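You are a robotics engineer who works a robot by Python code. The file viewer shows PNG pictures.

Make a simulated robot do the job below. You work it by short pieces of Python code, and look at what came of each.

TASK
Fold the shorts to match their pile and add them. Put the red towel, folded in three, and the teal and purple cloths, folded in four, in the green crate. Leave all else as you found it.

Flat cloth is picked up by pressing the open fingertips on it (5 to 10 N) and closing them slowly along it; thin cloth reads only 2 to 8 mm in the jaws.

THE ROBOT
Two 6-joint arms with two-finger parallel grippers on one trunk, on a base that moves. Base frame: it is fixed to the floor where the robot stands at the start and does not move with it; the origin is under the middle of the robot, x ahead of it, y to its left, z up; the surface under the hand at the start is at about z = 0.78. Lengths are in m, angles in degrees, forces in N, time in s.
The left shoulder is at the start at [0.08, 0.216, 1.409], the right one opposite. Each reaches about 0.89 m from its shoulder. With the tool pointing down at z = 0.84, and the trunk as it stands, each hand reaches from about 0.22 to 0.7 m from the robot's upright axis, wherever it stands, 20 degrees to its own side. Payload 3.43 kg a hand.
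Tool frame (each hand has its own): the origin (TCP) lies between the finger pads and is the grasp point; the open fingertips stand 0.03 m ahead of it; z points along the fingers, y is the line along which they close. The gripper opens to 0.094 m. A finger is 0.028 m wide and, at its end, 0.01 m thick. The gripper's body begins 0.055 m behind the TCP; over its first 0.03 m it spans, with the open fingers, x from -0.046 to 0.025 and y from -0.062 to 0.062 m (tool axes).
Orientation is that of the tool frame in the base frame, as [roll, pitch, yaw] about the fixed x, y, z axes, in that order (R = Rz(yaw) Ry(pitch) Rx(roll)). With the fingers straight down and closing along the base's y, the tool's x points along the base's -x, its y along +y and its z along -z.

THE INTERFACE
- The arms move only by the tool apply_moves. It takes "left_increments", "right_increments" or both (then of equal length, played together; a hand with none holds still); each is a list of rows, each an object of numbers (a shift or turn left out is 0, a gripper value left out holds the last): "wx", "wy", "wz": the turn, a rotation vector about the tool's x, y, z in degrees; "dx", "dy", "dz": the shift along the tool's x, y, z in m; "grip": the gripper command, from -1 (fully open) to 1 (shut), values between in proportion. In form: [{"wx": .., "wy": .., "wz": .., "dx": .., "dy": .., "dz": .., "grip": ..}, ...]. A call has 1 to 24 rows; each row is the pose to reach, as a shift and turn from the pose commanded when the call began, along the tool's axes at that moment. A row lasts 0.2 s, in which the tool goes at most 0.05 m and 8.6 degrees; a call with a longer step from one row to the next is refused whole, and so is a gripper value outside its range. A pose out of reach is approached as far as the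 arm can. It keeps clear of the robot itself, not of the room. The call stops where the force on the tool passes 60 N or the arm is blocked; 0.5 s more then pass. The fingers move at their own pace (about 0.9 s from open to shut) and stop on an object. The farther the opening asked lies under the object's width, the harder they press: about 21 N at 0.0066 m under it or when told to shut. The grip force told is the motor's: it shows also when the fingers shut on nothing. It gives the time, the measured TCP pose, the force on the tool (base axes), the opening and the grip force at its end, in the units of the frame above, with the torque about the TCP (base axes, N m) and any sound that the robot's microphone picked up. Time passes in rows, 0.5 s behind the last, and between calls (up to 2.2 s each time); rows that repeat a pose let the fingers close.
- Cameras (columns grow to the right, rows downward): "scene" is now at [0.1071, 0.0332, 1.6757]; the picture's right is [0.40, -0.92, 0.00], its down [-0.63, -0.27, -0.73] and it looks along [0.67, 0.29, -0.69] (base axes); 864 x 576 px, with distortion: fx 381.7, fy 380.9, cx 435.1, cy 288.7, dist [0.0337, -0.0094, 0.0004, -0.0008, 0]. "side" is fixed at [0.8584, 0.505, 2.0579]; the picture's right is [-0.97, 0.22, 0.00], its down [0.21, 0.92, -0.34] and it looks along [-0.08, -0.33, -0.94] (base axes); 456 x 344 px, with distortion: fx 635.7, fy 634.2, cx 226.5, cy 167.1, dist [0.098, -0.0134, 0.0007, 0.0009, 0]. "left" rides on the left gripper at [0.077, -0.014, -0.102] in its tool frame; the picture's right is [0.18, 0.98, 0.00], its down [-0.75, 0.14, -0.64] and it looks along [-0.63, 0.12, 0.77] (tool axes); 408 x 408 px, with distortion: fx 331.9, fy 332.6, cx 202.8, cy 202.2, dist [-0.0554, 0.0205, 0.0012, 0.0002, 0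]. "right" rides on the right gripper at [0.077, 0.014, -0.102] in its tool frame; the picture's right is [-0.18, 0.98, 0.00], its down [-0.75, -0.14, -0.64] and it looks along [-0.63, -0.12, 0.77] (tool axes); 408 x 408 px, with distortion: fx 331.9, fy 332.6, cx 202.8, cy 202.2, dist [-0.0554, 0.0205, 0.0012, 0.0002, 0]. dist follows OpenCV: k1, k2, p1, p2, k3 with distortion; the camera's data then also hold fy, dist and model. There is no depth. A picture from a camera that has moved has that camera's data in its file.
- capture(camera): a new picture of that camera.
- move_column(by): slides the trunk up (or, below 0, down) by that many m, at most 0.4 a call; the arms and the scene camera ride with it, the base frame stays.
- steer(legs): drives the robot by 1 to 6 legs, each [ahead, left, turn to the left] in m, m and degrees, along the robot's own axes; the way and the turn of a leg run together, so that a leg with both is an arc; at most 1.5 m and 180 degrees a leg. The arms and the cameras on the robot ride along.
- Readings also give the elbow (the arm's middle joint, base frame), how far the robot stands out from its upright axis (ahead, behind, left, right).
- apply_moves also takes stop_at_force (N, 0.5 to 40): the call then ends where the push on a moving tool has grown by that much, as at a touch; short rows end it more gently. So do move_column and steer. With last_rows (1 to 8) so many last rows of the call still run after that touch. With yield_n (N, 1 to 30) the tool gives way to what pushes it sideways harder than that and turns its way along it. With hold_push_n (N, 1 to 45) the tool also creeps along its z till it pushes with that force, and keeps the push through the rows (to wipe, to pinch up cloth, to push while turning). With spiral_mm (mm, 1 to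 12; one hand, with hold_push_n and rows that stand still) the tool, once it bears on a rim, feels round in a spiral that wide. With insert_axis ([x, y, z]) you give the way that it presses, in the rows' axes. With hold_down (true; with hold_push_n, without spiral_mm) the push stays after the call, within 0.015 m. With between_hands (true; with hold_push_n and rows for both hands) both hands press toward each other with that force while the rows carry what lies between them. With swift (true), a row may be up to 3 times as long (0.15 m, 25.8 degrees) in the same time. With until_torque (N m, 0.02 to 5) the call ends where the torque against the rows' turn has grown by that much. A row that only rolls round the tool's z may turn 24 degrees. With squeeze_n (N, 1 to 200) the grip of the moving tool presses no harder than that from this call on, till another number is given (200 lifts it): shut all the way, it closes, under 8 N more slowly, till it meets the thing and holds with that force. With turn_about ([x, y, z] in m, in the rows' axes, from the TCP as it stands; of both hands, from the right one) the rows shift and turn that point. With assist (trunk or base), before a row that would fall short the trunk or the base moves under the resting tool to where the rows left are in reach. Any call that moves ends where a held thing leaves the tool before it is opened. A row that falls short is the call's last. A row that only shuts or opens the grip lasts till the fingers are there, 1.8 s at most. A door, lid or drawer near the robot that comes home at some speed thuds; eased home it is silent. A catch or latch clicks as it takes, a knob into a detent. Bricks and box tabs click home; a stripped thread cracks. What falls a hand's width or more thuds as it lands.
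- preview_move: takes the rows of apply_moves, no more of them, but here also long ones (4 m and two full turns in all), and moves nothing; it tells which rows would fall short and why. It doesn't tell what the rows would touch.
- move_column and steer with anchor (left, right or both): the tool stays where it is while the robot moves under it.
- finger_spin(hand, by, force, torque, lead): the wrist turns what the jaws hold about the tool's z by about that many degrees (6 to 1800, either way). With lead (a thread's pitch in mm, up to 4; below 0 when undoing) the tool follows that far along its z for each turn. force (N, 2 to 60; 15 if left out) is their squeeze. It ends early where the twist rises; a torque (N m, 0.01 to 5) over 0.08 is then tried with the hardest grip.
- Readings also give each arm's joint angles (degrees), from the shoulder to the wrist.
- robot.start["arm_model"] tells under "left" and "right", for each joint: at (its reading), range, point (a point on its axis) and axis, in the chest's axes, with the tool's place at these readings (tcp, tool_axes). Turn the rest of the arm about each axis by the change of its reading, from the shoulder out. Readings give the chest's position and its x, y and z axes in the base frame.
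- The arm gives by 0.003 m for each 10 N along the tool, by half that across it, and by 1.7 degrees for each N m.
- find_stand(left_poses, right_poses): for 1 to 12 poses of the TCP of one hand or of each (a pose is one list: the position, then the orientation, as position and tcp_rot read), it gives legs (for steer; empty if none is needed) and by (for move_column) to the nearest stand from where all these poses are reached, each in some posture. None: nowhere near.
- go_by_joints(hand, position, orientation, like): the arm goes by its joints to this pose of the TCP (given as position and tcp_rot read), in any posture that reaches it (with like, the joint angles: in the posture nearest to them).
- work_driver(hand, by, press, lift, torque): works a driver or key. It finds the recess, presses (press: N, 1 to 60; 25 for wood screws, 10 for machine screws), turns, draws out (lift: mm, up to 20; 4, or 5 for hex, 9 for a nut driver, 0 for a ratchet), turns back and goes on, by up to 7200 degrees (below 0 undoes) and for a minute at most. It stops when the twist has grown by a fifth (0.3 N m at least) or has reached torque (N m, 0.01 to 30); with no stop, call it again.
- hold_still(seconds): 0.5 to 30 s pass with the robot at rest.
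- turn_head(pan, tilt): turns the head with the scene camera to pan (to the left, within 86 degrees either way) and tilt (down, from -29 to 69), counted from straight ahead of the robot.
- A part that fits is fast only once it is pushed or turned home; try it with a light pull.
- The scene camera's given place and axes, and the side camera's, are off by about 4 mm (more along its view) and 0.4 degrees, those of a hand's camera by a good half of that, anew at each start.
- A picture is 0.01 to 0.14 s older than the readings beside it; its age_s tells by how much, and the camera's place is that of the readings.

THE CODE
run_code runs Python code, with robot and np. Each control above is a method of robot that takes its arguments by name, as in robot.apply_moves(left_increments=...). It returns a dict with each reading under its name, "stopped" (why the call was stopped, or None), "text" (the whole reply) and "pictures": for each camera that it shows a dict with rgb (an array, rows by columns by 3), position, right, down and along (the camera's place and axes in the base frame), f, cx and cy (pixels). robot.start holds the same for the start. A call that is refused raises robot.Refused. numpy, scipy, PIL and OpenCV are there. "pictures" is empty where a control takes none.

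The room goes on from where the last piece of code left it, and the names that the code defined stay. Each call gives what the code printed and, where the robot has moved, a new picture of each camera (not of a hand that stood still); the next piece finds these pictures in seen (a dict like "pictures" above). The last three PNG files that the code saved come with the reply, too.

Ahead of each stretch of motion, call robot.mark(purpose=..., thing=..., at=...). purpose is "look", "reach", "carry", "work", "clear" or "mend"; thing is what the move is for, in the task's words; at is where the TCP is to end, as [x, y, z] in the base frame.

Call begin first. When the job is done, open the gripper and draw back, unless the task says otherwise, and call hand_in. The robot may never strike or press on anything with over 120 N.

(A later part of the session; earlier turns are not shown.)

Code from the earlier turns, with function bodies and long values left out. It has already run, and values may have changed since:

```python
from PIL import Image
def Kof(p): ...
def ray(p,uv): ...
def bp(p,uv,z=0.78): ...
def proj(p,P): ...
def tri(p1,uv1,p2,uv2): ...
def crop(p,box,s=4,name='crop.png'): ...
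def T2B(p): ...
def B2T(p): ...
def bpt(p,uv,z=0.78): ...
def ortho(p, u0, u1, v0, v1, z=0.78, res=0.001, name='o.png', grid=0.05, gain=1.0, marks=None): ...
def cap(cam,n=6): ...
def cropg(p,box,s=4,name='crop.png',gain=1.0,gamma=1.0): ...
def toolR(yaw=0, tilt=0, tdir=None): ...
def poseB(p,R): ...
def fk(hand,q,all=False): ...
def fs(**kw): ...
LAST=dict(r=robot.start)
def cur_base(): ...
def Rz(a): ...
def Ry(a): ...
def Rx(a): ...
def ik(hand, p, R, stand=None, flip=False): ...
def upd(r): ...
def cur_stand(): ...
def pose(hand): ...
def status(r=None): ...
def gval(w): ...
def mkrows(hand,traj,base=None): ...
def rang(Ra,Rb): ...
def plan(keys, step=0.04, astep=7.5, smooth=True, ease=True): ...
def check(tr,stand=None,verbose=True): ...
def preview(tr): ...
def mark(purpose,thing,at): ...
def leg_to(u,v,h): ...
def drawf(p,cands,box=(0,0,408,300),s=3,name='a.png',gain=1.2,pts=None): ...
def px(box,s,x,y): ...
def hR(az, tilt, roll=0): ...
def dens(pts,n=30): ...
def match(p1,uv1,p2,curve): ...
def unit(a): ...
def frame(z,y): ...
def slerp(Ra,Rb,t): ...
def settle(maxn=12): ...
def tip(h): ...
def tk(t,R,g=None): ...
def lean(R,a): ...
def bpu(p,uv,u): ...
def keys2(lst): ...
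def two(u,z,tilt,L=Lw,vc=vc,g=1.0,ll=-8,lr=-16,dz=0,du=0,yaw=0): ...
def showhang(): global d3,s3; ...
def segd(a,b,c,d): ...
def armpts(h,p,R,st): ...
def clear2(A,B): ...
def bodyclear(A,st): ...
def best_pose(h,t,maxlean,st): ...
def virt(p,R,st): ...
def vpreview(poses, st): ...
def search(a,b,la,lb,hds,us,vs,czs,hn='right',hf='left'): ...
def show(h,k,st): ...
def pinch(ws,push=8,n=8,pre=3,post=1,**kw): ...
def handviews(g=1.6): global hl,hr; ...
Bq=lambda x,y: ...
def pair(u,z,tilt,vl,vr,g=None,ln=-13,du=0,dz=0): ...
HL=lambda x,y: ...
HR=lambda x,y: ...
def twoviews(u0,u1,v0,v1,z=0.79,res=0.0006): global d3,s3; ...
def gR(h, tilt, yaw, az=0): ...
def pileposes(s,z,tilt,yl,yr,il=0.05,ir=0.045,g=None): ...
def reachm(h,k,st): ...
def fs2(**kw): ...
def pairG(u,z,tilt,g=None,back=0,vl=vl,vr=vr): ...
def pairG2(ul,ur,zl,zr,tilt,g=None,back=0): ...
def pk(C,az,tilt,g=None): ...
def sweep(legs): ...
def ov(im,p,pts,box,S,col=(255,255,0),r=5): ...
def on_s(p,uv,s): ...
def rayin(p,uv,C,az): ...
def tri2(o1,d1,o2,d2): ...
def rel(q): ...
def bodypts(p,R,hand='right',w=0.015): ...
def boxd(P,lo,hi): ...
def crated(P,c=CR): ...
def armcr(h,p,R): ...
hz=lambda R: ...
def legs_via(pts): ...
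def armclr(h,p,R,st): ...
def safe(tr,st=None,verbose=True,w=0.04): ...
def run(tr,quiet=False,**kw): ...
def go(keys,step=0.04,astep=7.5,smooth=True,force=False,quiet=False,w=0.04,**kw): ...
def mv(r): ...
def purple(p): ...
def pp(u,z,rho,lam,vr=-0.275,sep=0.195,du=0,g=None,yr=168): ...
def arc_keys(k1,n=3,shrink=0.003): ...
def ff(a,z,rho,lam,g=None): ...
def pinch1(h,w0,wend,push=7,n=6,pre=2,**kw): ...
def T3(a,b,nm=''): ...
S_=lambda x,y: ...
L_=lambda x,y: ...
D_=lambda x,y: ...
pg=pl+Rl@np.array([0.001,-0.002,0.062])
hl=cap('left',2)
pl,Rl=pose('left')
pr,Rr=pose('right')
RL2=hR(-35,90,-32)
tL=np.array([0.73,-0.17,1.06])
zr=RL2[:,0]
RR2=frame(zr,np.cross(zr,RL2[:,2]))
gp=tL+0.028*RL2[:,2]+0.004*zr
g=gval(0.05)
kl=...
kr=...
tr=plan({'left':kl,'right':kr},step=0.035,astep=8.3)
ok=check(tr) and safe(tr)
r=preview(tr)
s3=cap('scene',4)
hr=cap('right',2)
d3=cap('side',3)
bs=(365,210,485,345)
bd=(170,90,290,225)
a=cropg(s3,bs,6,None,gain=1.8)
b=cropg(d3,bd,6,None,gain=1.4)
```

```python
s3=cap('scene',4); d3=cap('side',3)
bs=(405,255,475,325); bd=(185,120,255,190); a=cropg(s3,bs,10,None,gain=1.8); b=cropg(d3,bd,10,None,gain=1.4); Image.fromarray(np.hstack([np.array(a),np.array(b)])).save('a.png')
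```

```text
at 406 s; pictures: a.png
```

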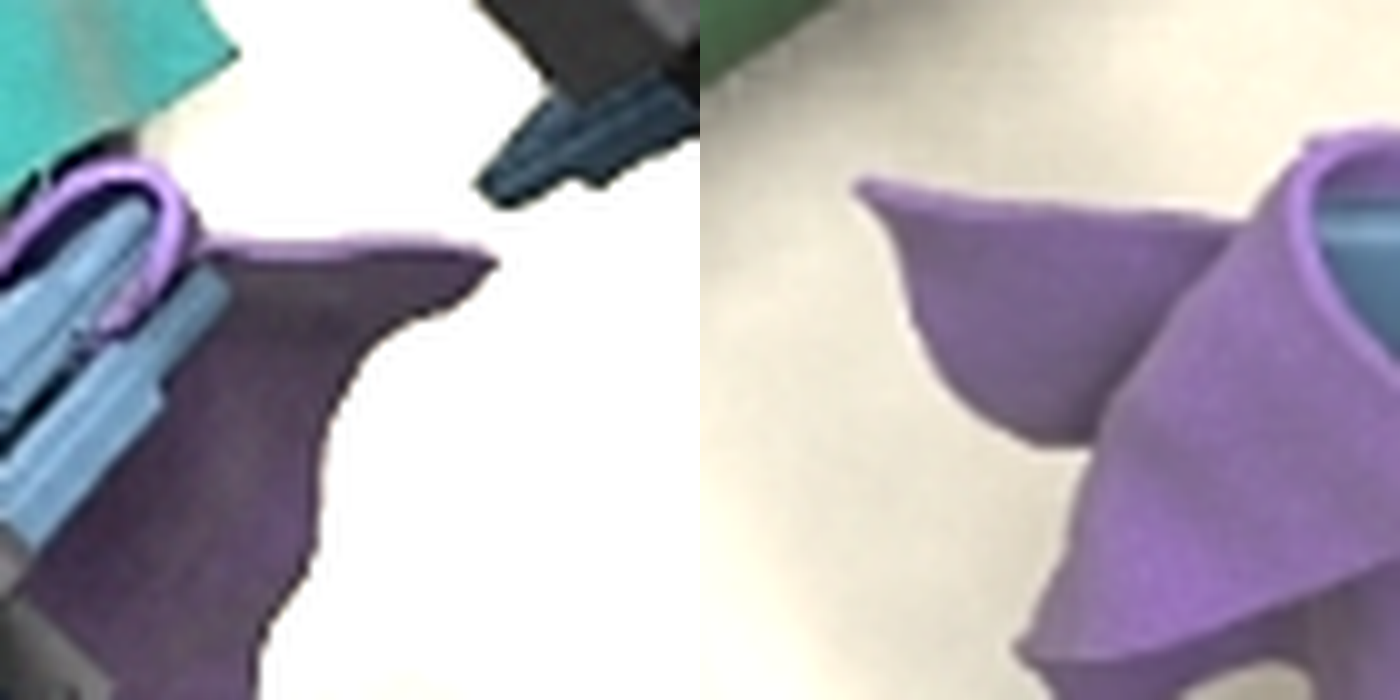

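```python
S_=lambda x,y:px(bs,10,x,y); D_=lambda x,y:px(bd,10,x-700,y)
Cn=T3((s3,S_(498,262)),(d3,D_(853,187)),'C')
cv=dens([D_(*q) for q in [(853,187),(950,200),(1050,212),(1240,225)]])
for xy in [(440,243),(380,242),(300,250),(220,248)]: print('CD',match(s3,S_(*xy),d3,cv))
cv=dens([D_(*q) for q in [(853,187),(895,235),(912,320),(960,400),(1030,443),(1090,447)]])
for xy in [(455,305),(385,335),(340,395),(320,480)]: print('CB',match(s3,S_(*xy),d3,cv))
```

```text
C [ 0.7712 -0.2473  1.001 ] 0.0049 in left tip frame [0.1082 0.0447 0.1216]
CD [([0.763, -0.231, 1.018], np.float64(0.0004))]
CD [([0.755, -0.218, 1.029], np.float64(0.0004))]
CD [([0.743, -0.2, 1.043], np.float64(0.0004))]
CD [([0.734, -0.184, 1.057], np.float64(0.0023))]
CB [([0.771, -0.236, 0.983], np.float64(0.0))]
CB [([0.773, -0.22, 0.968], np.float64(0.0004))]
CB [([0.766, -0.21, 0.953], np.float64(0.0003))]
CB [([0.753, -0.205, 0.935], np.float64(0.0))]
at 406 s; pictures: none, as the robot has not moved
```

```python
eD=unit(np.array([-0.35,0.67,0.65])); eB_=np.array([0.03,0.6,-0.8]); eB_=unit(eB_-eD*(eB_@eD))
a=np.radians(28); z=np.cos(a)*eB_+np.sin(a)*eD; x=-(np.cos(a)*eD-np.sin(a)*eB_); RC=np.stack([x,np.cross(z,x),z],1); gp=Cn+0.020*eD+0.024*eB_
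print(RC.round(2),show('right',tk(gp,RC),cur_stand()))
mark('mend','purple cloth: take a corner to fold it afresh',gp-0.03*z)
pr,Rr=pose('right')
tr=plan({'right':[tk([0.765,-0.265,1.075],slerp(Rr,RC,0.6),gval(0.05)),tk(gp-0.055*z,RC)]},step=0.035,astep=8); ok=check(tr) and safe(tr,w=0.05); r=preview(tr)
if ok and 'short' not in r['text']:
    run(tr); hr=cap('right',3); s3=cap('scene',3)
    drawf(hr,[(tk(gp,RC)[0],RC,0.05)],box=(40,0,380,280),s=3,name='h.png',gain=1.4,pts=[Cn])
```

```text
[[ 0.3  -0.94 -0.18]
 [-0.27 -0.26  0.93]
 [-0.91 -0.23 -0.33]] right q[   2.   47.    0.   21.   67.  -94. -130.] m19
right rows 9 min margin -0.7 at 8 q [   7.   51.    0.   17.   65.  -98. -132.] max dq 19 elbow zmin 1.14
every row is in reach
at 406 s; pictures: scene, side
```

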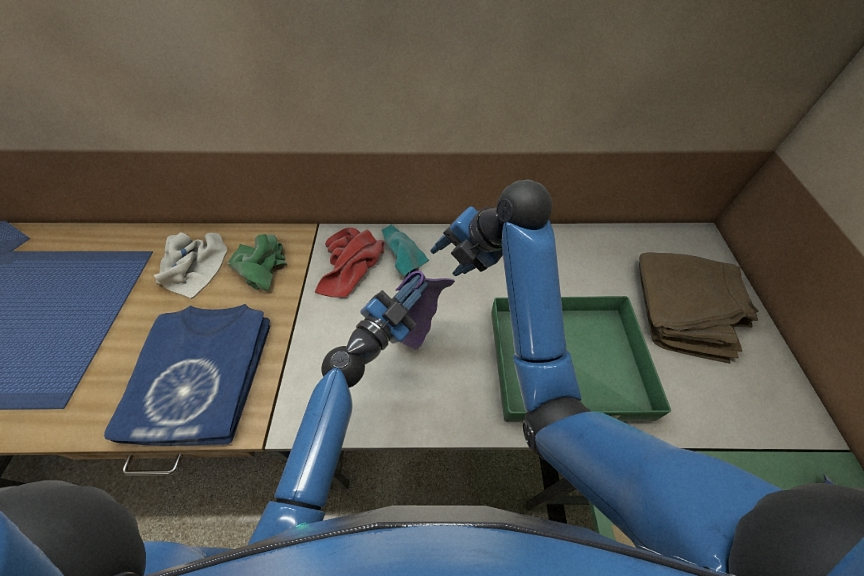

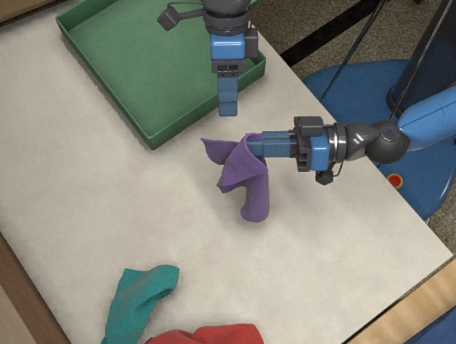

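```python
RC=Rz(-12)@RC; z=RC[:,2]
tr=plan({'right':[tk([0.757,-0.265,1.075],slerp(Rr,RC,0.6),gval(0.05)),tk(gp-0.055*z,RC)]},step=0.035,astep=8); ok=check(tr) and safe(tr,w=0.05)
if ok:
    run(tr); hr=cap('right',3); s3=cap('scene',3)
    drawf(hr,[(tk(gp,RC)[0],RC,0.05)],box=(40,0,380,280),s=3,name='h.png',gain=1.4,pts=[Cn])
```

```text
right rows 10 min margin 6.8 at 0 q [ -10.   24.    0.  109.   26. -108. -119.] max dq 9 elbow zmin 1.13
right arm-crate 0.256 arm-table 0.313 body-crate 0.118 finger-crate 0.167 body-table 0.175 umax 0.828
arm-arm 0.129 hand-hand 0.069
left [ 0.7048 -0.1533  1.0591] z-axis [ 0.82 -0.57  0.  ] y [0.48 0.69 0.54] open 0.0079 gf 19.5 F [-2.1 -3.7 -1.8] q [-9.4, -8.3, 0.0, 100.0, 86.6, -25.4, -118.6]
right [ 0.7611 -0.2979  1.0247] z-axis [ 0.02  0.95 -0.32] y [-0.97 -0.05 -0.23] open 0.0497 gf 0.1 F [ 1.9 -0.4 -3. ] q [8.0, 29.7, 0.0, 55.7, 70.5, -95.0, -110.7]
stand [ 0.157 -0.2   -0.281  1.45 ] t 408.9 stopped None
EXTRA ["right joints allow a turn about the tool's z of: [280.0, -60.0]", 'stops so far: 2']
at 409 s; pictures: scene, right, side, h.png
```

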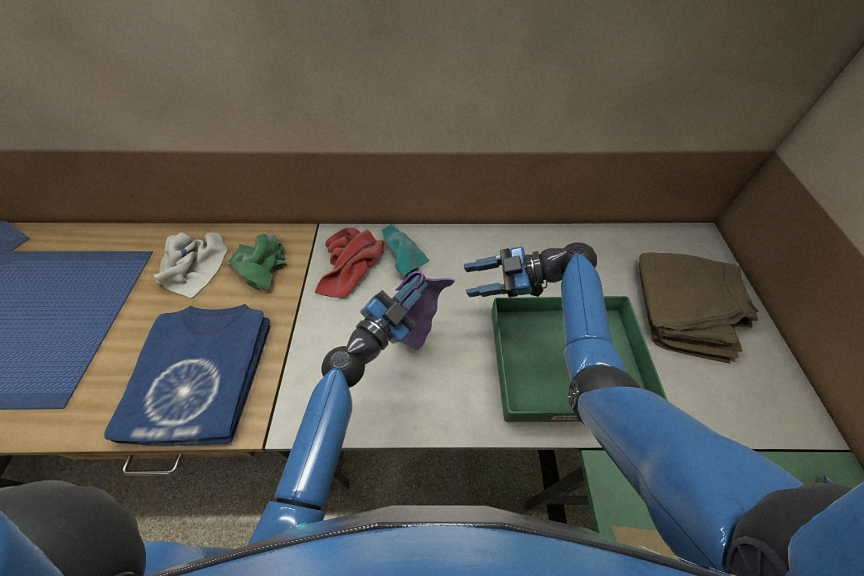

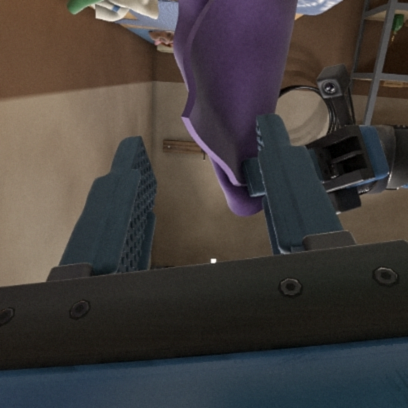

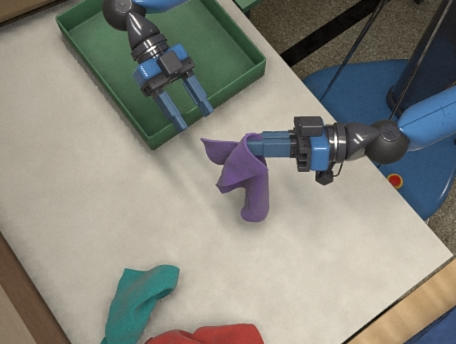

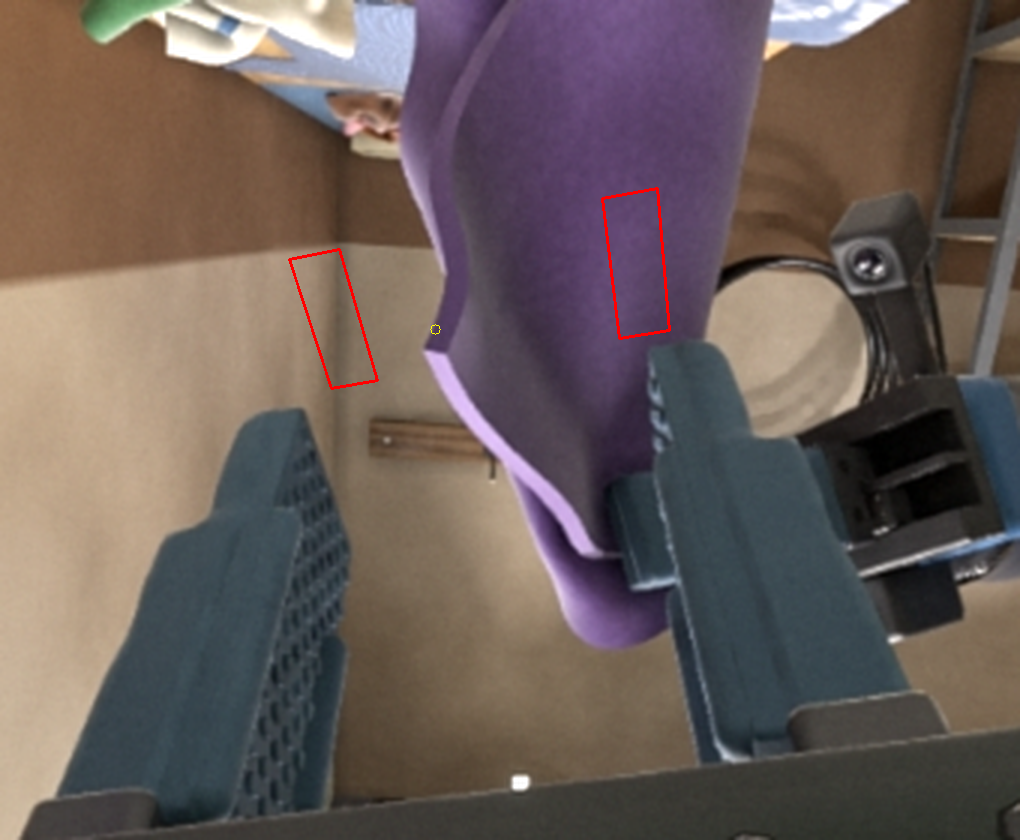

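```python
pg=tk(gp,RC)[0]+RC@np.array([-0.002,-0.003,0]); pl,Rl=pose('left')
tr=plan({'right':[(pg,RC,gval(0.04))]},step=0.02); tr['right']+=[(pg,RC,1.0)]*4
print(check(tr),safe(tr,w=0.04)); run(tr)
assert 0.002<LAST['r']['right_opening']<0.006
RH=hR(5,42,90); kR=tk([0.76,-0.25,1.15],RH); kL=tk([0.66,-0.05,1.0],hR(-40,70,-10),gval(0.05)); g=gval(0.03)
kl=[(pl-0.05*Rl[:,2],Rl,g),(pl-0.085*Rl[:,2]+[0,0.03,-0.01],slerp(Rl,kL[1],0.4),gval(0.05)),kL]
kr=[(pg+[0,-0.012,0.005],RC),(pg+[0,-0.01,0.075],slerp(RC,RH,0.45)),kR]
tr=plan({'left':kl,'right':kr},step=0.035,astep=8); ok=check(tr) and safe(tr)
if ok:
    tr['left']=[(pl,Rl,g)]*2+tr['left']; tr['right']=[(pg,RC,None)]*2+tr['right']
    run(tr)
    s3=cap('scene',4); d3=cap('side',3); hl=cap('left',2)
    bs=(385,200,515,345); bd=(140,65,270,210); a=cropg(s3,bs,5.5,None,gain=1.8); b=cropg(d3,bd,5.5,None,gain=1.4); Image.fromarray(np.hstack([np.array(a),np.array(b)])).save('a.png'); cropg(hl,(40,0,380,280),3,'h.png',gain=1.5)
```

```text
right rows 8 min margin 21.2 at 0 q [   7.   30.    0.   55.   71.  -94. -111.] max dq 2 elbow zmin 1.15
right arm-crate 0.240 arm-table 0.297 body-crate 0.095 finger-crate 0.168 body-table 0.160 umax 0.831
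arm-arm 0.121 hand-hand 0.041
True True
left [ 0.7049 -0.1533  1.0591] z-axis [ 0.82 -0.57  0.  ] y [0.48 0.69 0.54] open 0.0079 gf 19.3 F [-2.  -3.7 -1.8] q [-9.4, -8.3, 0.0, 100.0, 86.6, -25.4, -118.6]
right [ 0.7662 -0.2438  1.0087] z-axis [ 0.02  0.94 -0.33] y [-0.97 -0.06 -0.23] open 0.0059 gf 20.9 F [1.  0.  0.2] q [2.0, 30.9, 0.0, 51.0, 70.6, -88.6, -112.2]
stand [ 0.157 -0.2   -0.281  1.45 ] t 412.3 stopped None
EXTRA ['left_mean force: [-0.43, -4.21, -1.77]', 'right_mean force: [1.06, 0.43, 0.09]', "right joints allow a turn about the tool's z of: [280.0, -60.0]", 'stops so far: 2']
left rows 12 min margin 33.9 at 6 q [  9. -19.   0. 113.  72. -47. -97.] max dq 6 elbow zmin 1.09
right rows 12 min margin 19.2 at 11 q [-23.  19.   0. 118. -12. -96. -78.] max dq 13 elbow zmin 1.12
left arm-crate 0.398 arm-table 0.279 body-crate 0.270 finger-crate 0.264 body-table 0.163 umax 0.730
right arm-crate 0.241 arm-table 0.298 body-crate 0.095 finger-crate 0.168 body-table 0.160 umax 0.831
arm-arm 0.144 hand-hand 0.062
left [ 0.6378 -0.0312  1.0104] z-axis [ 0.72 -0.6  -0.34] y [0.68 0.72 0.16] open 0.0499 gf 0.0 F [ 1.3 -2.5  1. ] q [17.3, -14.6, 0.0, 109.6, 64.1, -61.4, -82.2]
right [ 0.7394 -0.2517  1.1727] z-axis [ 0.67  0.06 -0.74] y [-0.74 -0.07 -0.67] open 0.0052 gf 20.5 F [ 1.3 -1.2 -0.8] q [-22.9, 18.9, 0.0, 117.9, -11.9, -96.0, -78.4]
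stand [ 0.157 -0.2   -0.287  1.45 ] t 416.1 stopped None
EXTRA ["left joints allow a turn about the tool's z of: [90.0, -250.0]", "right joints allow a turn about the tool's z of: [250.0, -90.0]", 'stops so far: 2']
at 421 s; pictures: scene, right, left, side, a.png, h.png
```

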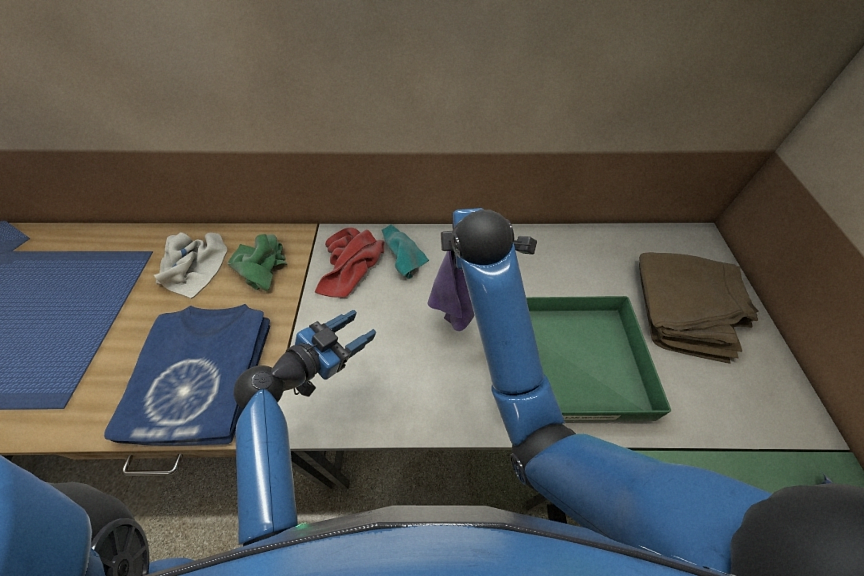

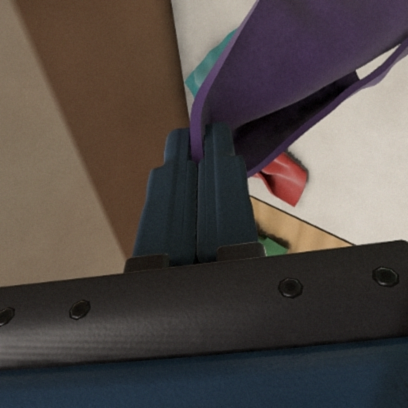

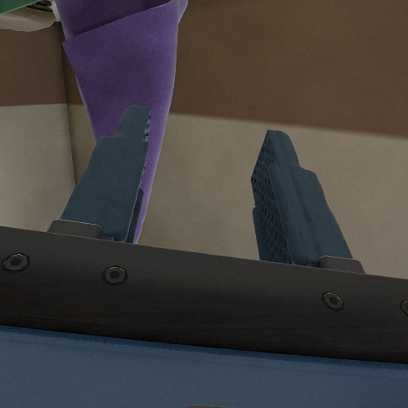

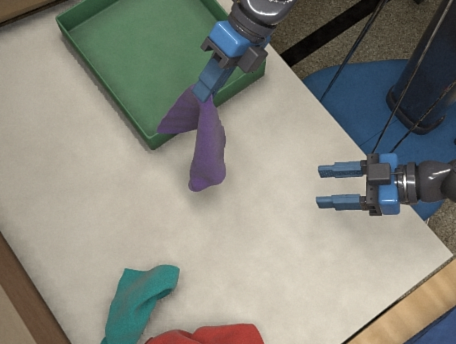

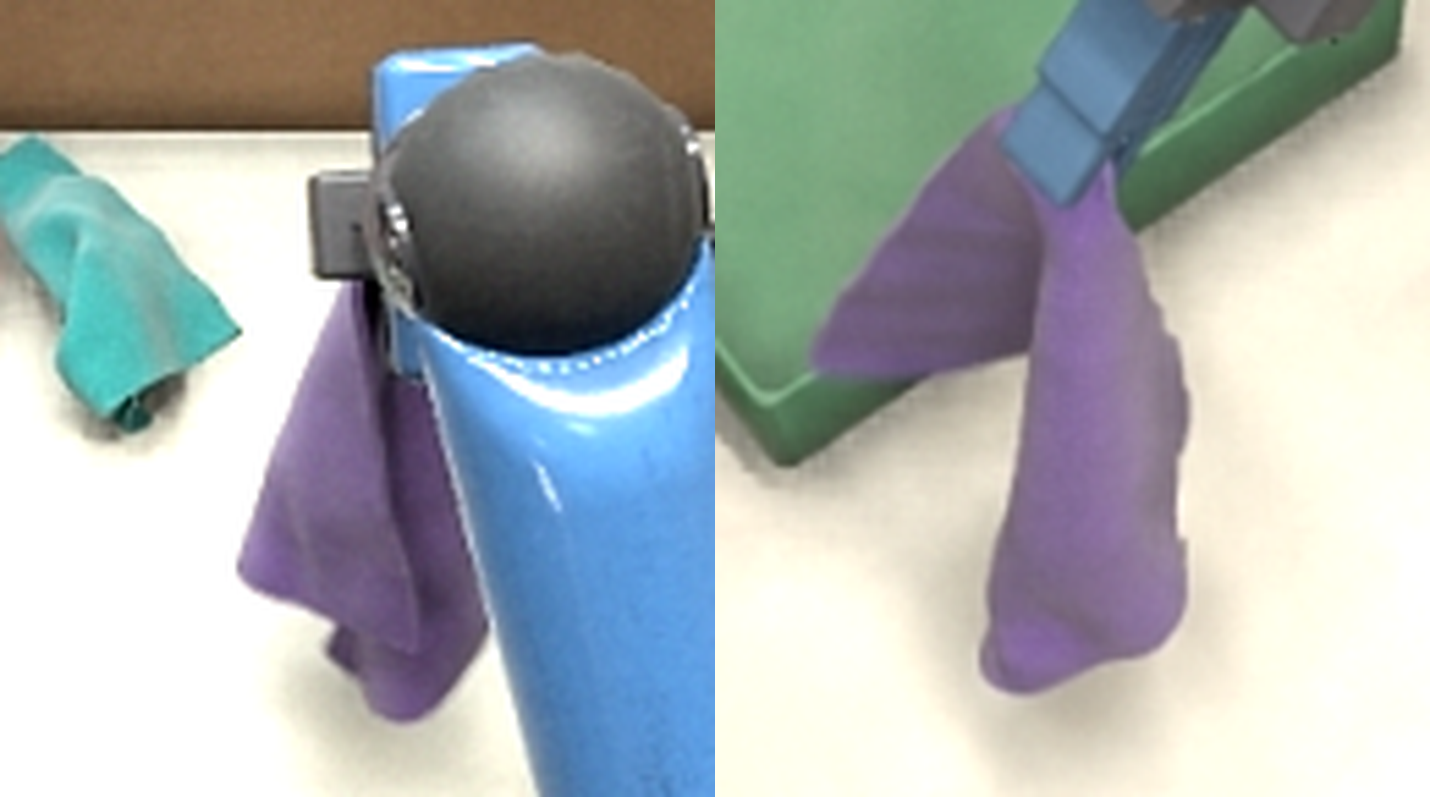

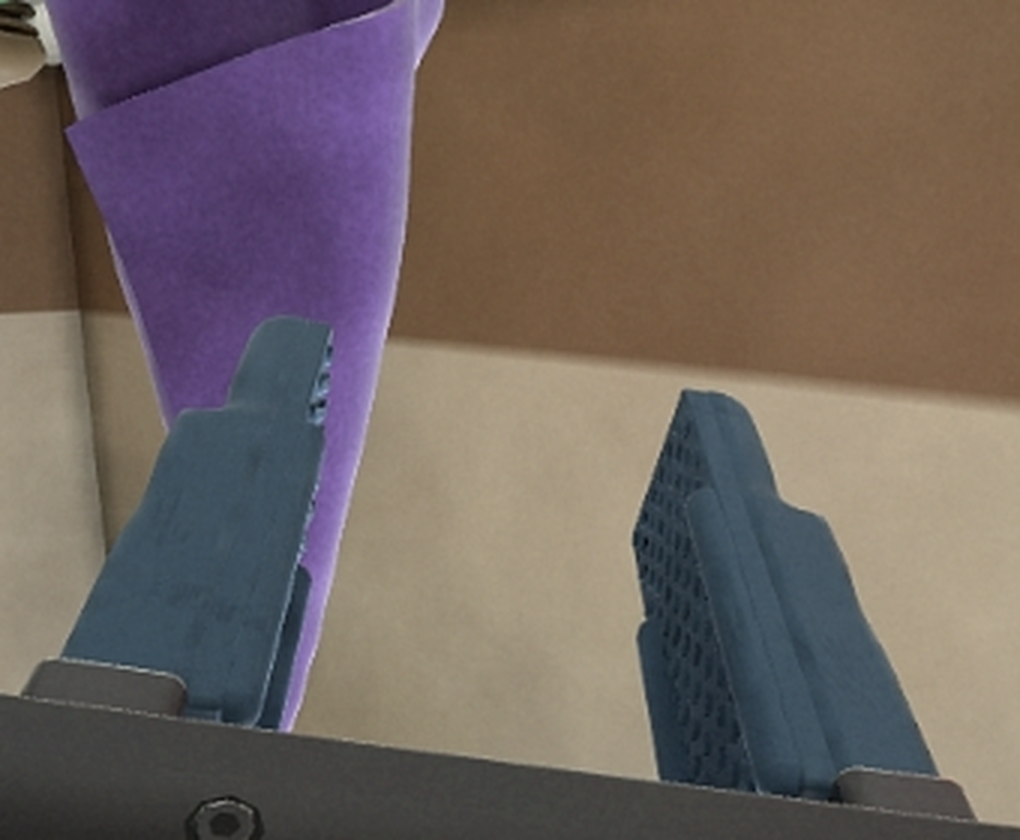

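```python
s3=cap('scene',4); d3=cap('side',3); hl=cap('left',2)
a=cropg(s3,bs,5.5,None,gain=1.8); b=cropg(hl,(40,0,240,200),4,None,gain=1.5); Image.fromarray(np.hstack([np.array(a)[:797],np.array(b)[:797]])).save('a.png')
S_=lambda x,y:px(bs,5.5,x,y); L_=lambda x,y:px((40,0,380,280),3,x,y); D_=lambda x,y:px(bd,5.5,x-715,y)
pl,Rl=pose('left'); tl=tip('left')
Dn=T3((s3,S_(418,652)),(hl,L_(67,130)),'D')
cv=dens([L_(*q) for q in [(67,130),(200,75),(300,35),(395,5)]])
for xy in [(380,645),(340,622),(300,602)]: print('DA',match(s3,S_(*xy),hl,cv))
cv=dens([L_(*q) for q in [(67,130),(105,225),(140,330),(170,425)]])
for xy in [(412,600),(397,550),(385,490)]: print('DC',match(s3,S_(*xy),hl,cv))
```

```text
D [ 0.7099 -0.2596  0.9386] 0.0025 in left tip frame [-0.0236 -0.1263  0.1845]
DA [([0.713, -0.244, 0.937], np.float64(0.0003))]
DA [([0.73, -0.228, 0.928], np.float64(0.0001))]
DA [([0.745, -0.211, 0.919], np.float64(0.0005))]
DC [([0.718, -0.257, 0.964], np.float64(0.0001))]
DC [([0.723, -0.249, 0.995], np.float64(0.0006))]
DC [([0.728, -0.243, 1.029], np.float64(0.0013))]
at 421 s; pictures: a.png
```

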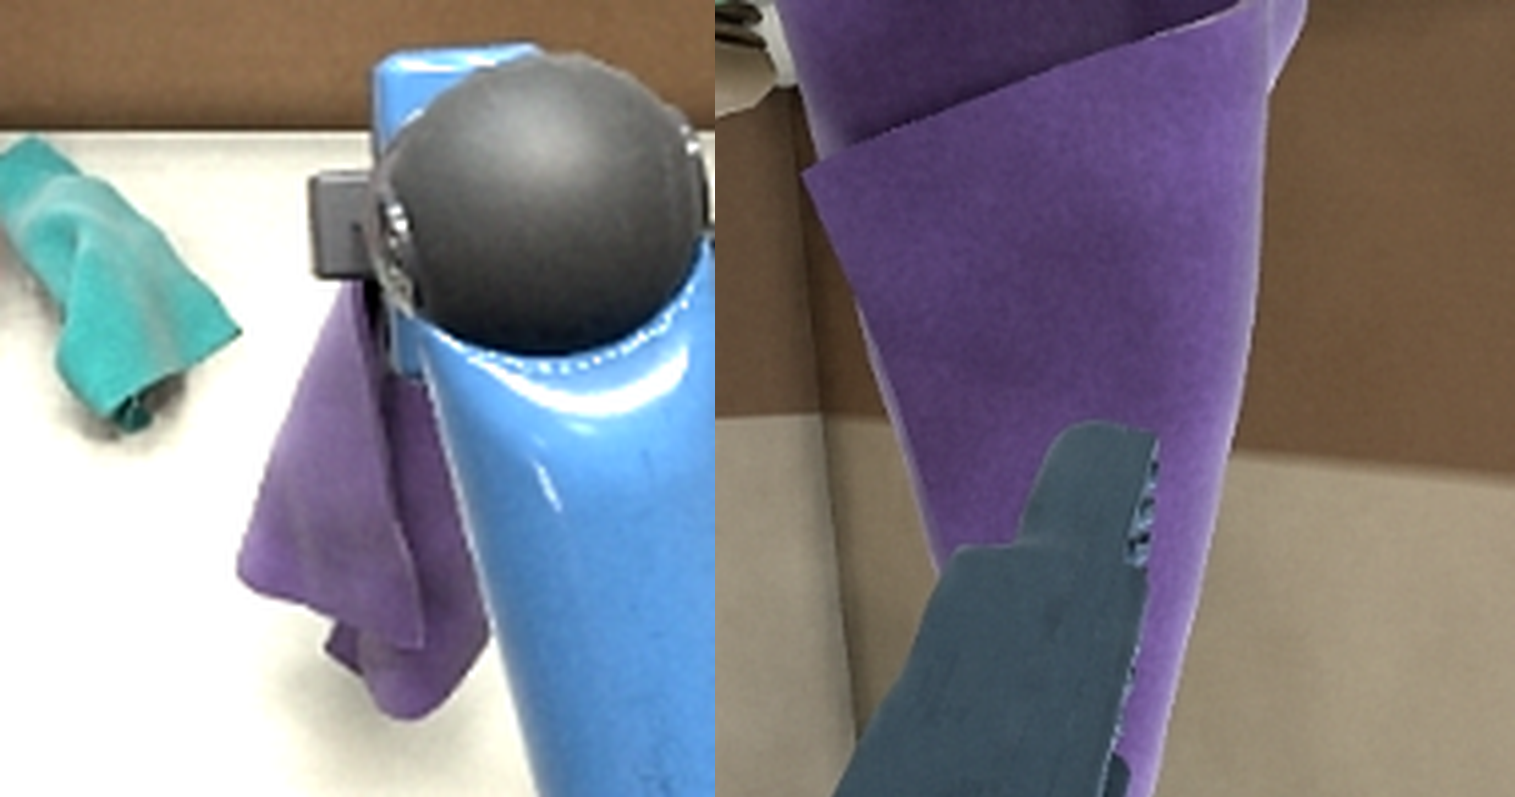

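```python
pr,Rr=pose('right'); t0=tip('right'); st=cur_stand()
eC=unit(np.array([0.22,0.17,0.96])); eA=np.array([0.5,0.82,-0.27]); eA=unit(eA-eC*(eA@eC))
for dy,tp in [(-45,(0.77,-0.20,1.15)),(-55,(0.77,-0.20,1.15)),(-60,(0.77,-0.22,1.15))]:
    M=Rz(dy); D2=np.array(tp)+M@(Dn-t0); z=M@eA; x=-M@eC; RL=np.stack([x,np.cross(z,x),z],1); kR=tk(tp,M@Rr); kL=tk(D2+0.018*M@eC-0.035*z,RL,gval(0.05))
    print(dy,show('right',kR,st),show('left',kL,st),round(clear2(armpts('left',kL[0],kL[1],st)[0],armpts('right',kR[0],kR[1],st)[0]),3))
dy,tp=-55,np.array([0.77,-0.20,1.15]); M=Rz(dy); D2=tp+M@(Dn-t0); z=M@eA; x=-M@eC; RL=np.stack([x,np.cross(z,x),z],1); kR=tk(tp,M@Rr); kL=tk(D2+0.018*M@eC-0.04*z,RL,gval(0.05))
tr=plan({'left':[kL],'right':[kR]},step=0.03,astep=6.5); ok=check(tr) and safe(tr,w=0.05); r=preview(tr)
if ok and 'short' not in r['text']:
    run(tr); s3=cap('scene',3); d3=cap('side',2); hl=cap('left',2); s3=cap('scene',3)
    bs=(365,230,475,350); bd=(160,95,280,215); a=cropg(s3,bs,6.5,None,gain=1.8); b=cropg(d3,bd,6.5,None,gain=1.4); Image.fromarray(np.hstack([np.array(a),np.array(b)])).save('a.png')
    drawf(hl,[(kL[0]+0.064*z,RL,0.05)],box=(40,0,380,280),s=3,name='h.png',gain=1.5,pts=[D2])
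```

```text
-45 right q[ -38.   35.    0.   89.  -43. -108.  -33.] m7 left q[-46.  -1.   0.  86. -75. -59.  80.] m56 0.158
-55 right q[ -38.   39.    0.   82.  -46. -111.  -24.] m4 left q[-39.  -6.   0.  92. -72. -44.  74.] m55 0.187
-60 right q[ -36.   39.    0.   81.  -47. -113.  -21.] m2 left q[-38.  -7.   0.  92. -71. -38.  71.] m55 0.192
left rows 9 min margin 36.7 at 1 q [  7. -18.   0. 110.  59. -43. -74.] max dq 45 elbow zmin 1.09
right rows 9 min margin 3.7 at 8 q [ -38.   39.    0.   82.  -46. -111.  -24.] max dq 7 elbow zmin 1.12
left arm-crate 0.258 arm-table 0.247 body-crate 0.168 finger-crate 0.185 body-table 0.119 umax 0.705
right arm-crate 0.309 arm-table 0.351 body-crate 0.338 finger-crate 0.299 body-table 0.391 umax 0.799
arm-arm 0.185 hand-hand 0.143
every row is in reach
left [ 0.671  -0.1714  0.9736] z-axis [ 0.96  0.06 -0.26] y [-0.04  0.99  0.09] open 0.0499 gf 0.1 F [ 0.5 -1.2 -0.6] q [-40.0, -6.7, 0.0, 92.8, -72.5, -44.7, 74.6]
right [ 0.7562 -0.1851  1.1725] z-axis [ 0.43 -0.51 -0.74] y [-0.48  0.56 -0.67] open 0.0031 gf 21.0 F [ 3.8 -0.3 -0.7] q [-38.2, 38.8, 0.0, 82.6, -46.0, -111.3, -24.0]
stand [ 0.157 -0.2   -0.281  1.45 ] t 423.4 stopped None
EXTRA ["left joints allow a turn about the tool's z of: [240.0, -90.0]", "right joints allow a turn about the tool's z of: [190.0, -140.0]", 'stops so far: 2']
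at 428 s; pictures: scene, right, left, side, a.png, h.png
```

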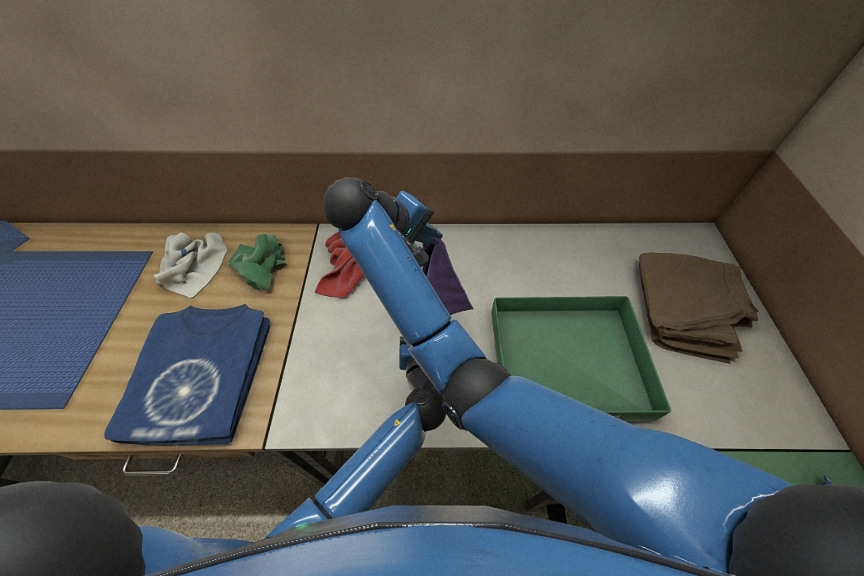

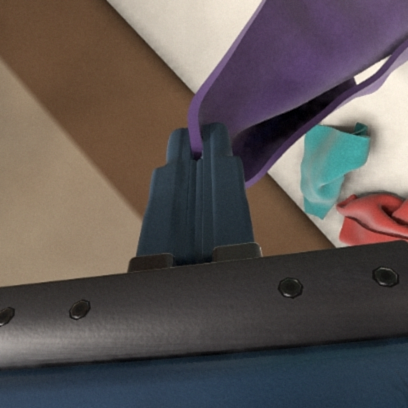

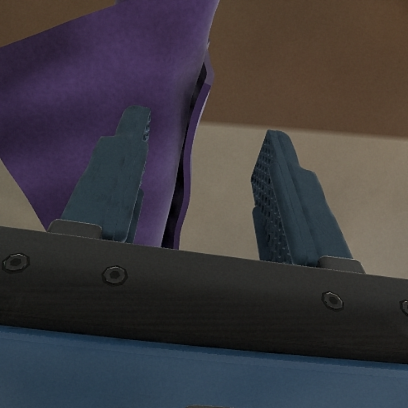

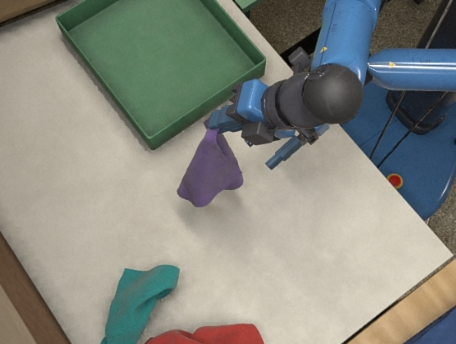

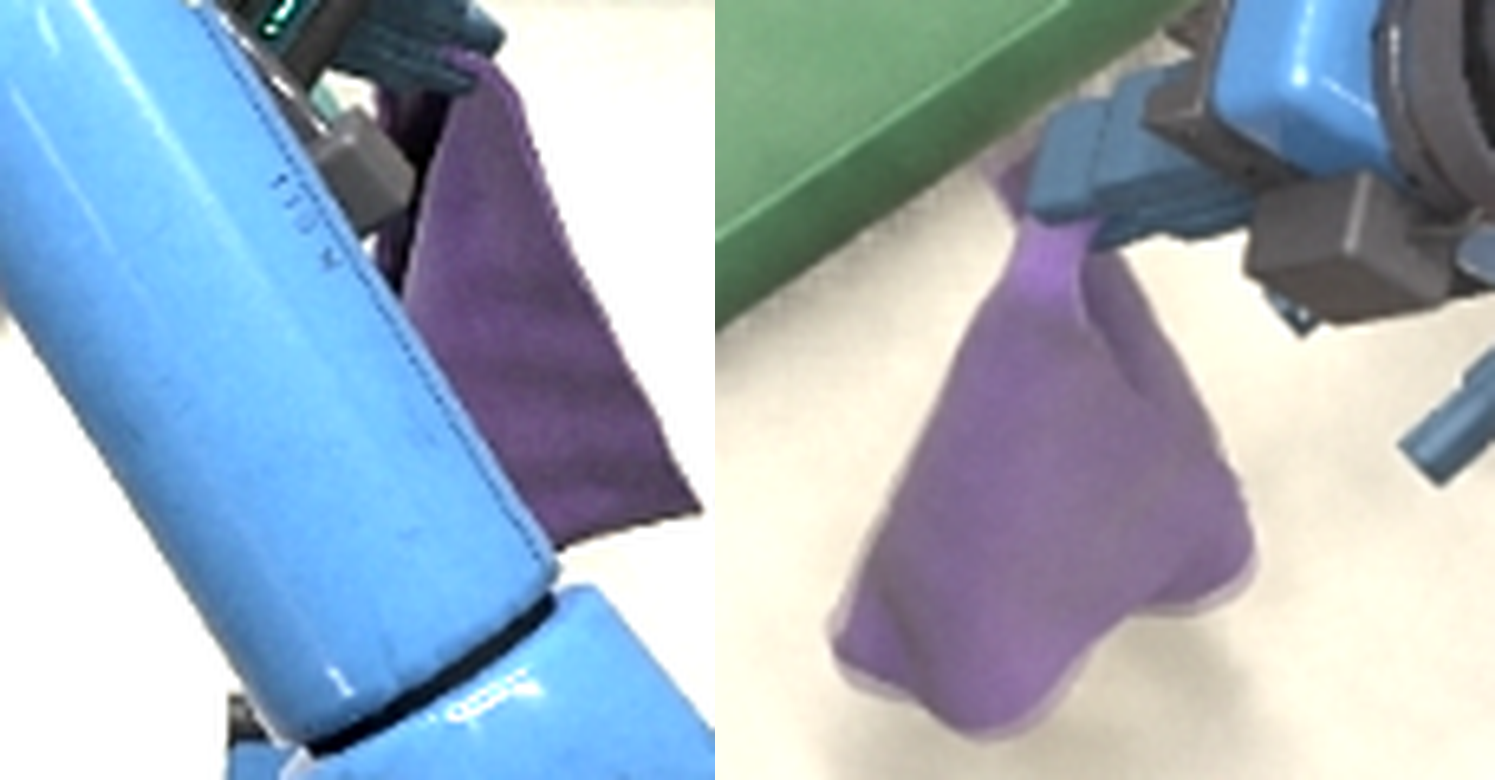

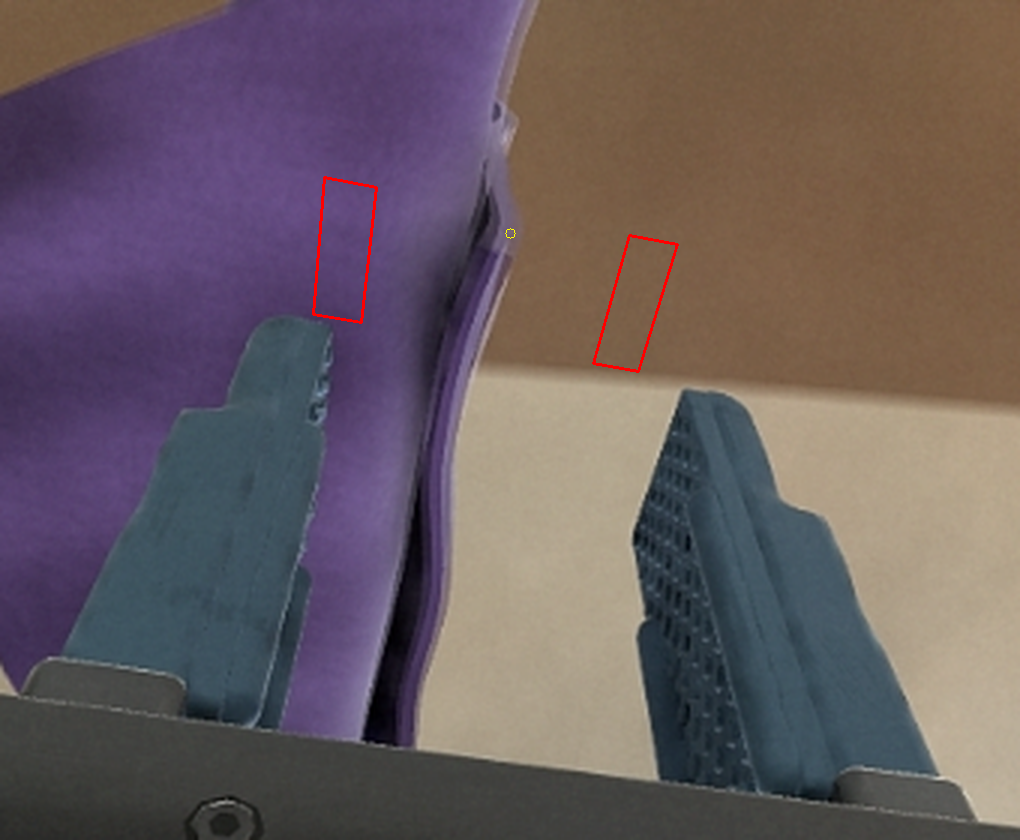

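```python
hl=cap('left',3); hr=cap('right',3); d3=cap('side',3)
a=cropg(hl,(130,0,270,260),3.5,None,gain=2.2); b=cropg(hr,(228,0,408,200),4.55,None,gain=1.8); Image.fromarray(np.hstack([np.array(a),np.array(b)])).save('h.png'); cropg(d3,(165,115,275,215),9,'a.png',gain=1.6)
```

```text
at 428 s; pictures: h.png, a.png
```

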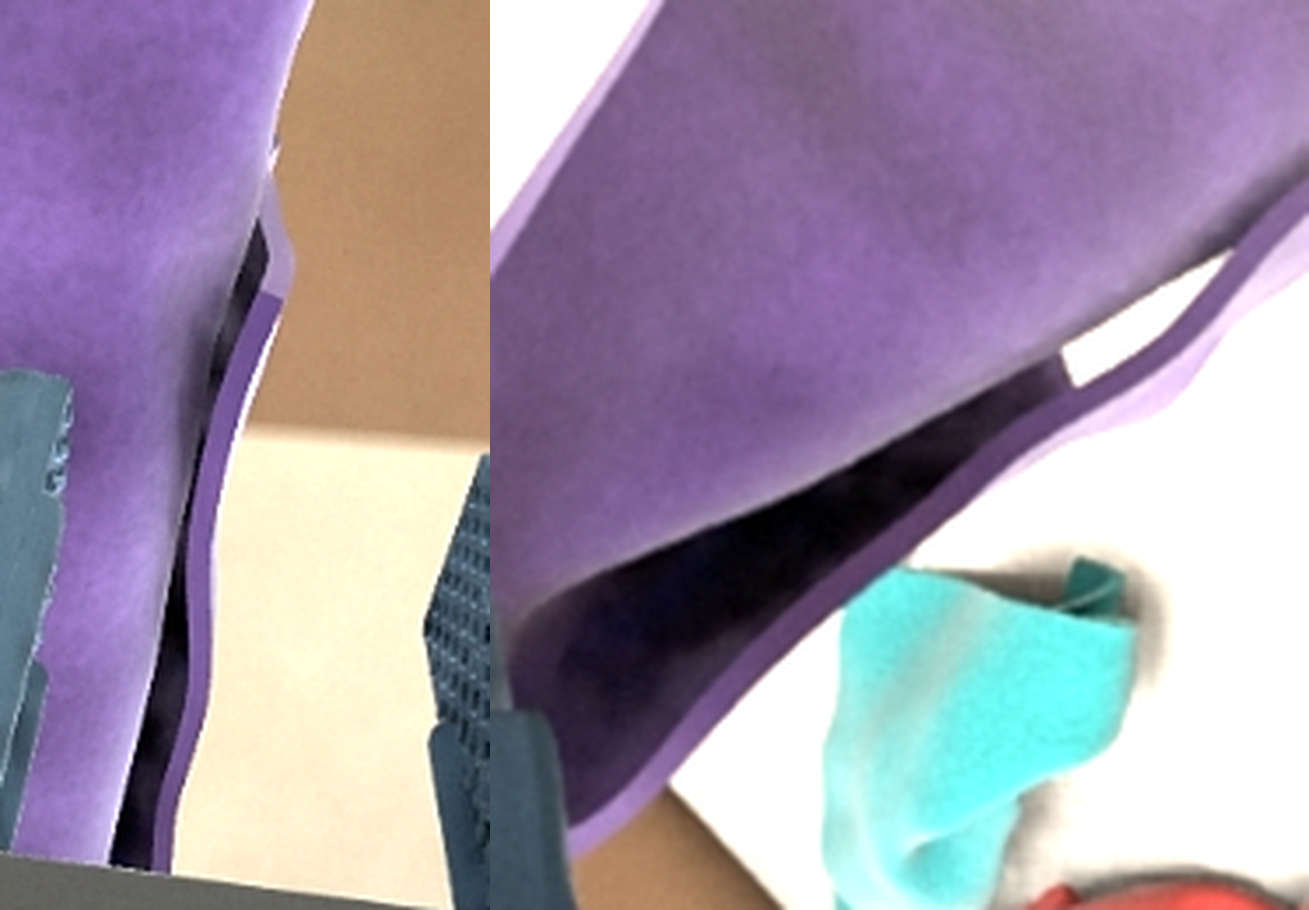

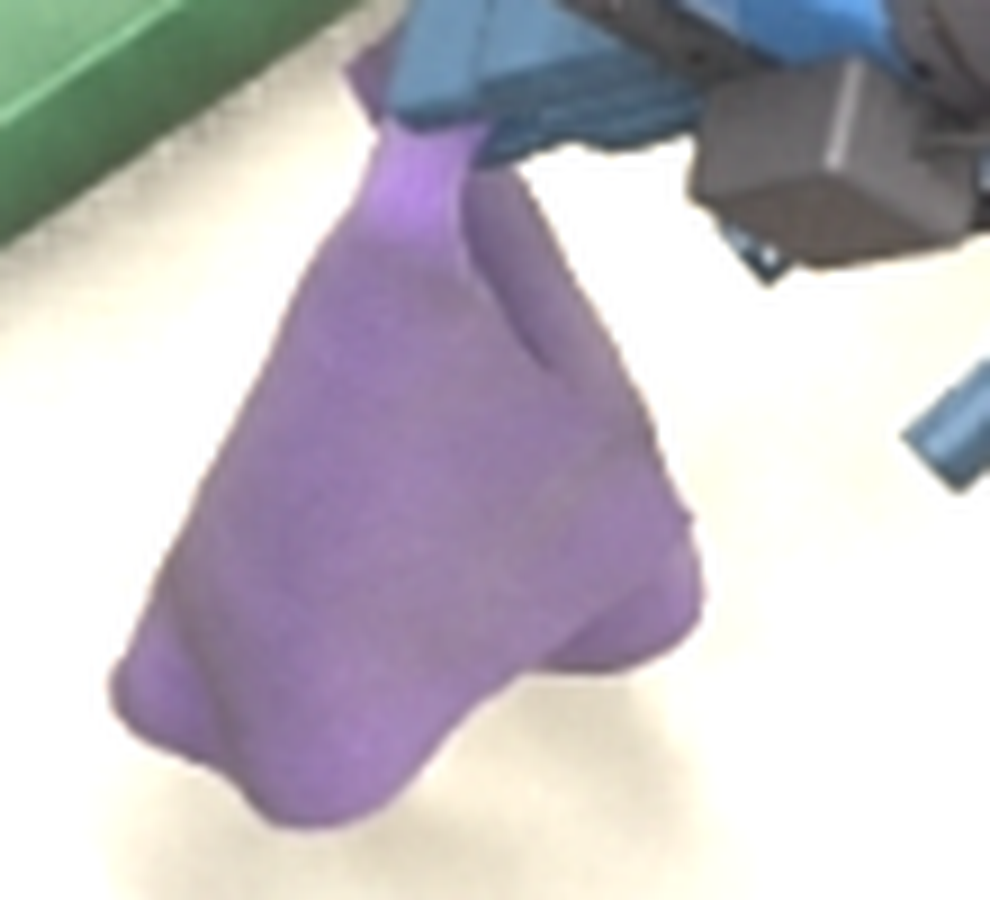

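```python
pl,Rl=pose('left'); tl=tip('left')
L_=lambda x,y:px((130,0,270,260),3.5,x,y); D_=lambda x,y:px((165,115,275,215),9,x,y); R_=lambda x,y:px((228,0,408,200),4.55,x-490,y)
Dn=T3((hl,L_(272,295)),(d3,D_(692,518)),'D')
cv=dens([R_(*q) for q in [(1309,185),(1240,262),(1185,340),(1080,398),(1000,455),(880,560),(760,665),(660,770)]])
for xy in [(255,345),(228,410),(205,500),(200,600),(198,700),(175,790)]:
    q,e=match(hl,L_(*xy),hr,cv)[0]; print('edge',xy,q,e,(Rl.T@(np.array(q)-tl)).round(4))
cv=dens([R_(*q) for q in [(1309,150),(1230,250),(1060,347),(900,432),(700,535),(540,605)]])
for xy in [(255,215),(210,380),(185,520),(155,670),(125,800)]:
    q,e=match(hl,L_(*xy),hr,cv)[0]; print('lobe',xy,q,e,(Rl.T@(np.array(q)-tl)).round(4))
cv=dens([D_(*q) for q in [(692,518),(650,575),(575,640),(520,675),(460,730)]])
for xy in [(285,260),(272,215),(265,180)]:
    q,e=match(hl,L_(*xy),d3,cv)[0]; print('bottom',xy,q,e,(Rl.T@(np.array(q)-tl)).round(4))
```

```text
D [ 0.736  -0.1677  0.9422] 0.0043 in left tip frame [ 0.0133 -0.0019  0.0411]
edge (255, 345) [0.789, -0.164, 0.956] 0.0038 [-0.0136  0.001   0.0888]
edge (228, 410) [0.779, -0.168, 0.967] 0.0001 [-0.0219 -0.0015  0.076 ]
edge (205, 500) [0.788, -0.17, 0.988] 0.0 [-0.0446 -0.0019  0.0791]
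edge (200, 600) [0.778, -0.171, 1.006] 0.0001 [-0.0593 -0.0008  0.0648]
edge (198, 700) [0.766, -0.17, 1.023] 0.0001 [-0.0724  0.0023  0.0489]
edge (175, 790) [0.773, -0.174, 1.048] 0.0 [-0.0986  0.0004  0.0489]
lobe (255, 215) [0.785, -0.169, 0.932] 0.0078 [ 0.0101 -0.0061  0.0908]
lobe (210, 380) [0.772, -0.172, 0.961] 0.0008 [-0.0146 -0.0058  0.0706]
lobe (185, 520) [0.769, -0.175, 0.987] 0.0 [-0.039  -0.0062  0.0608]
lobe (155, 670) [0.771, -0.179, 1.019] 0.0001 [-0.0706 -0.0072  0.0542]
lobe (125, 800) [0.774, -0.184, 1.051] 0.0001 [-0.1026 -0.0093  0.0484]
bottom (285, 260) [0.771, -0.162, 0.939] 0.0032 [0.0077 0.0021 0.076 ]
bottom (272, 215) [0.769, -0.164, 0.932] 0.0021 [ 0.0147 -0.0004  0.0757]
bottom (265, 180) [0.768, -0.166, 0.926] 0.0017 [ 0.0206 -0.003   0.0762]
at 428 s; pictures: none, as the robot has not moved
```

```python
pg=pl+Rl@np.array([-0.005,0.007,0.066])
go({'left':[(pl+Rl@np.array([-0.005,0.007,0.02]),Rl,gval(0.032)),(pg,Rl,gval(0.032))]},step=0.014,w=0.032)
hl=cap('left',2); d3=cap('side',3)
a=cropg(hl,(110,0,310,260),3.46,None,gain=2.2); b=cropg(d3,(165,115,275,215),9,None,gain=1.6); Image.fromarray(np.hstack([np.array(a)[:899],np.array(b)[:899]])).save('a.png')
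```

```text
left [ 0.7357 -0.1602  0.9623] z-axis [ 0.96  0.06 -0.26] y [-0.04  0.99  0.09] open 0.0319 gf 0.1 F [ 0.5 -0.6  1.4] q [-31.8, 0.9, 0.0, 82.7, -73.1, -36.1, 74.4]
right [ 0.7563 -0.1852  1.1724] z-axis [ 0.43 -0.51 -0.74] y [-0.48  0.56 -0.67] open 0.0031 gf 21.0 F [ 3.6 -0.5 -0.9] q [-38.2, 38.8, 0.0, 82.6, -46.0, -111.2, -24.1]
stand [ 0.157 -0.2   -0.281  1.45 ] t 429.8 stopped None
EXTRA ["left joints allow a turn about the tool's z of: [240.0, -100.0]", 'stops so far: 2']
at 433 s; pictures: scene, left, side, a.png
```

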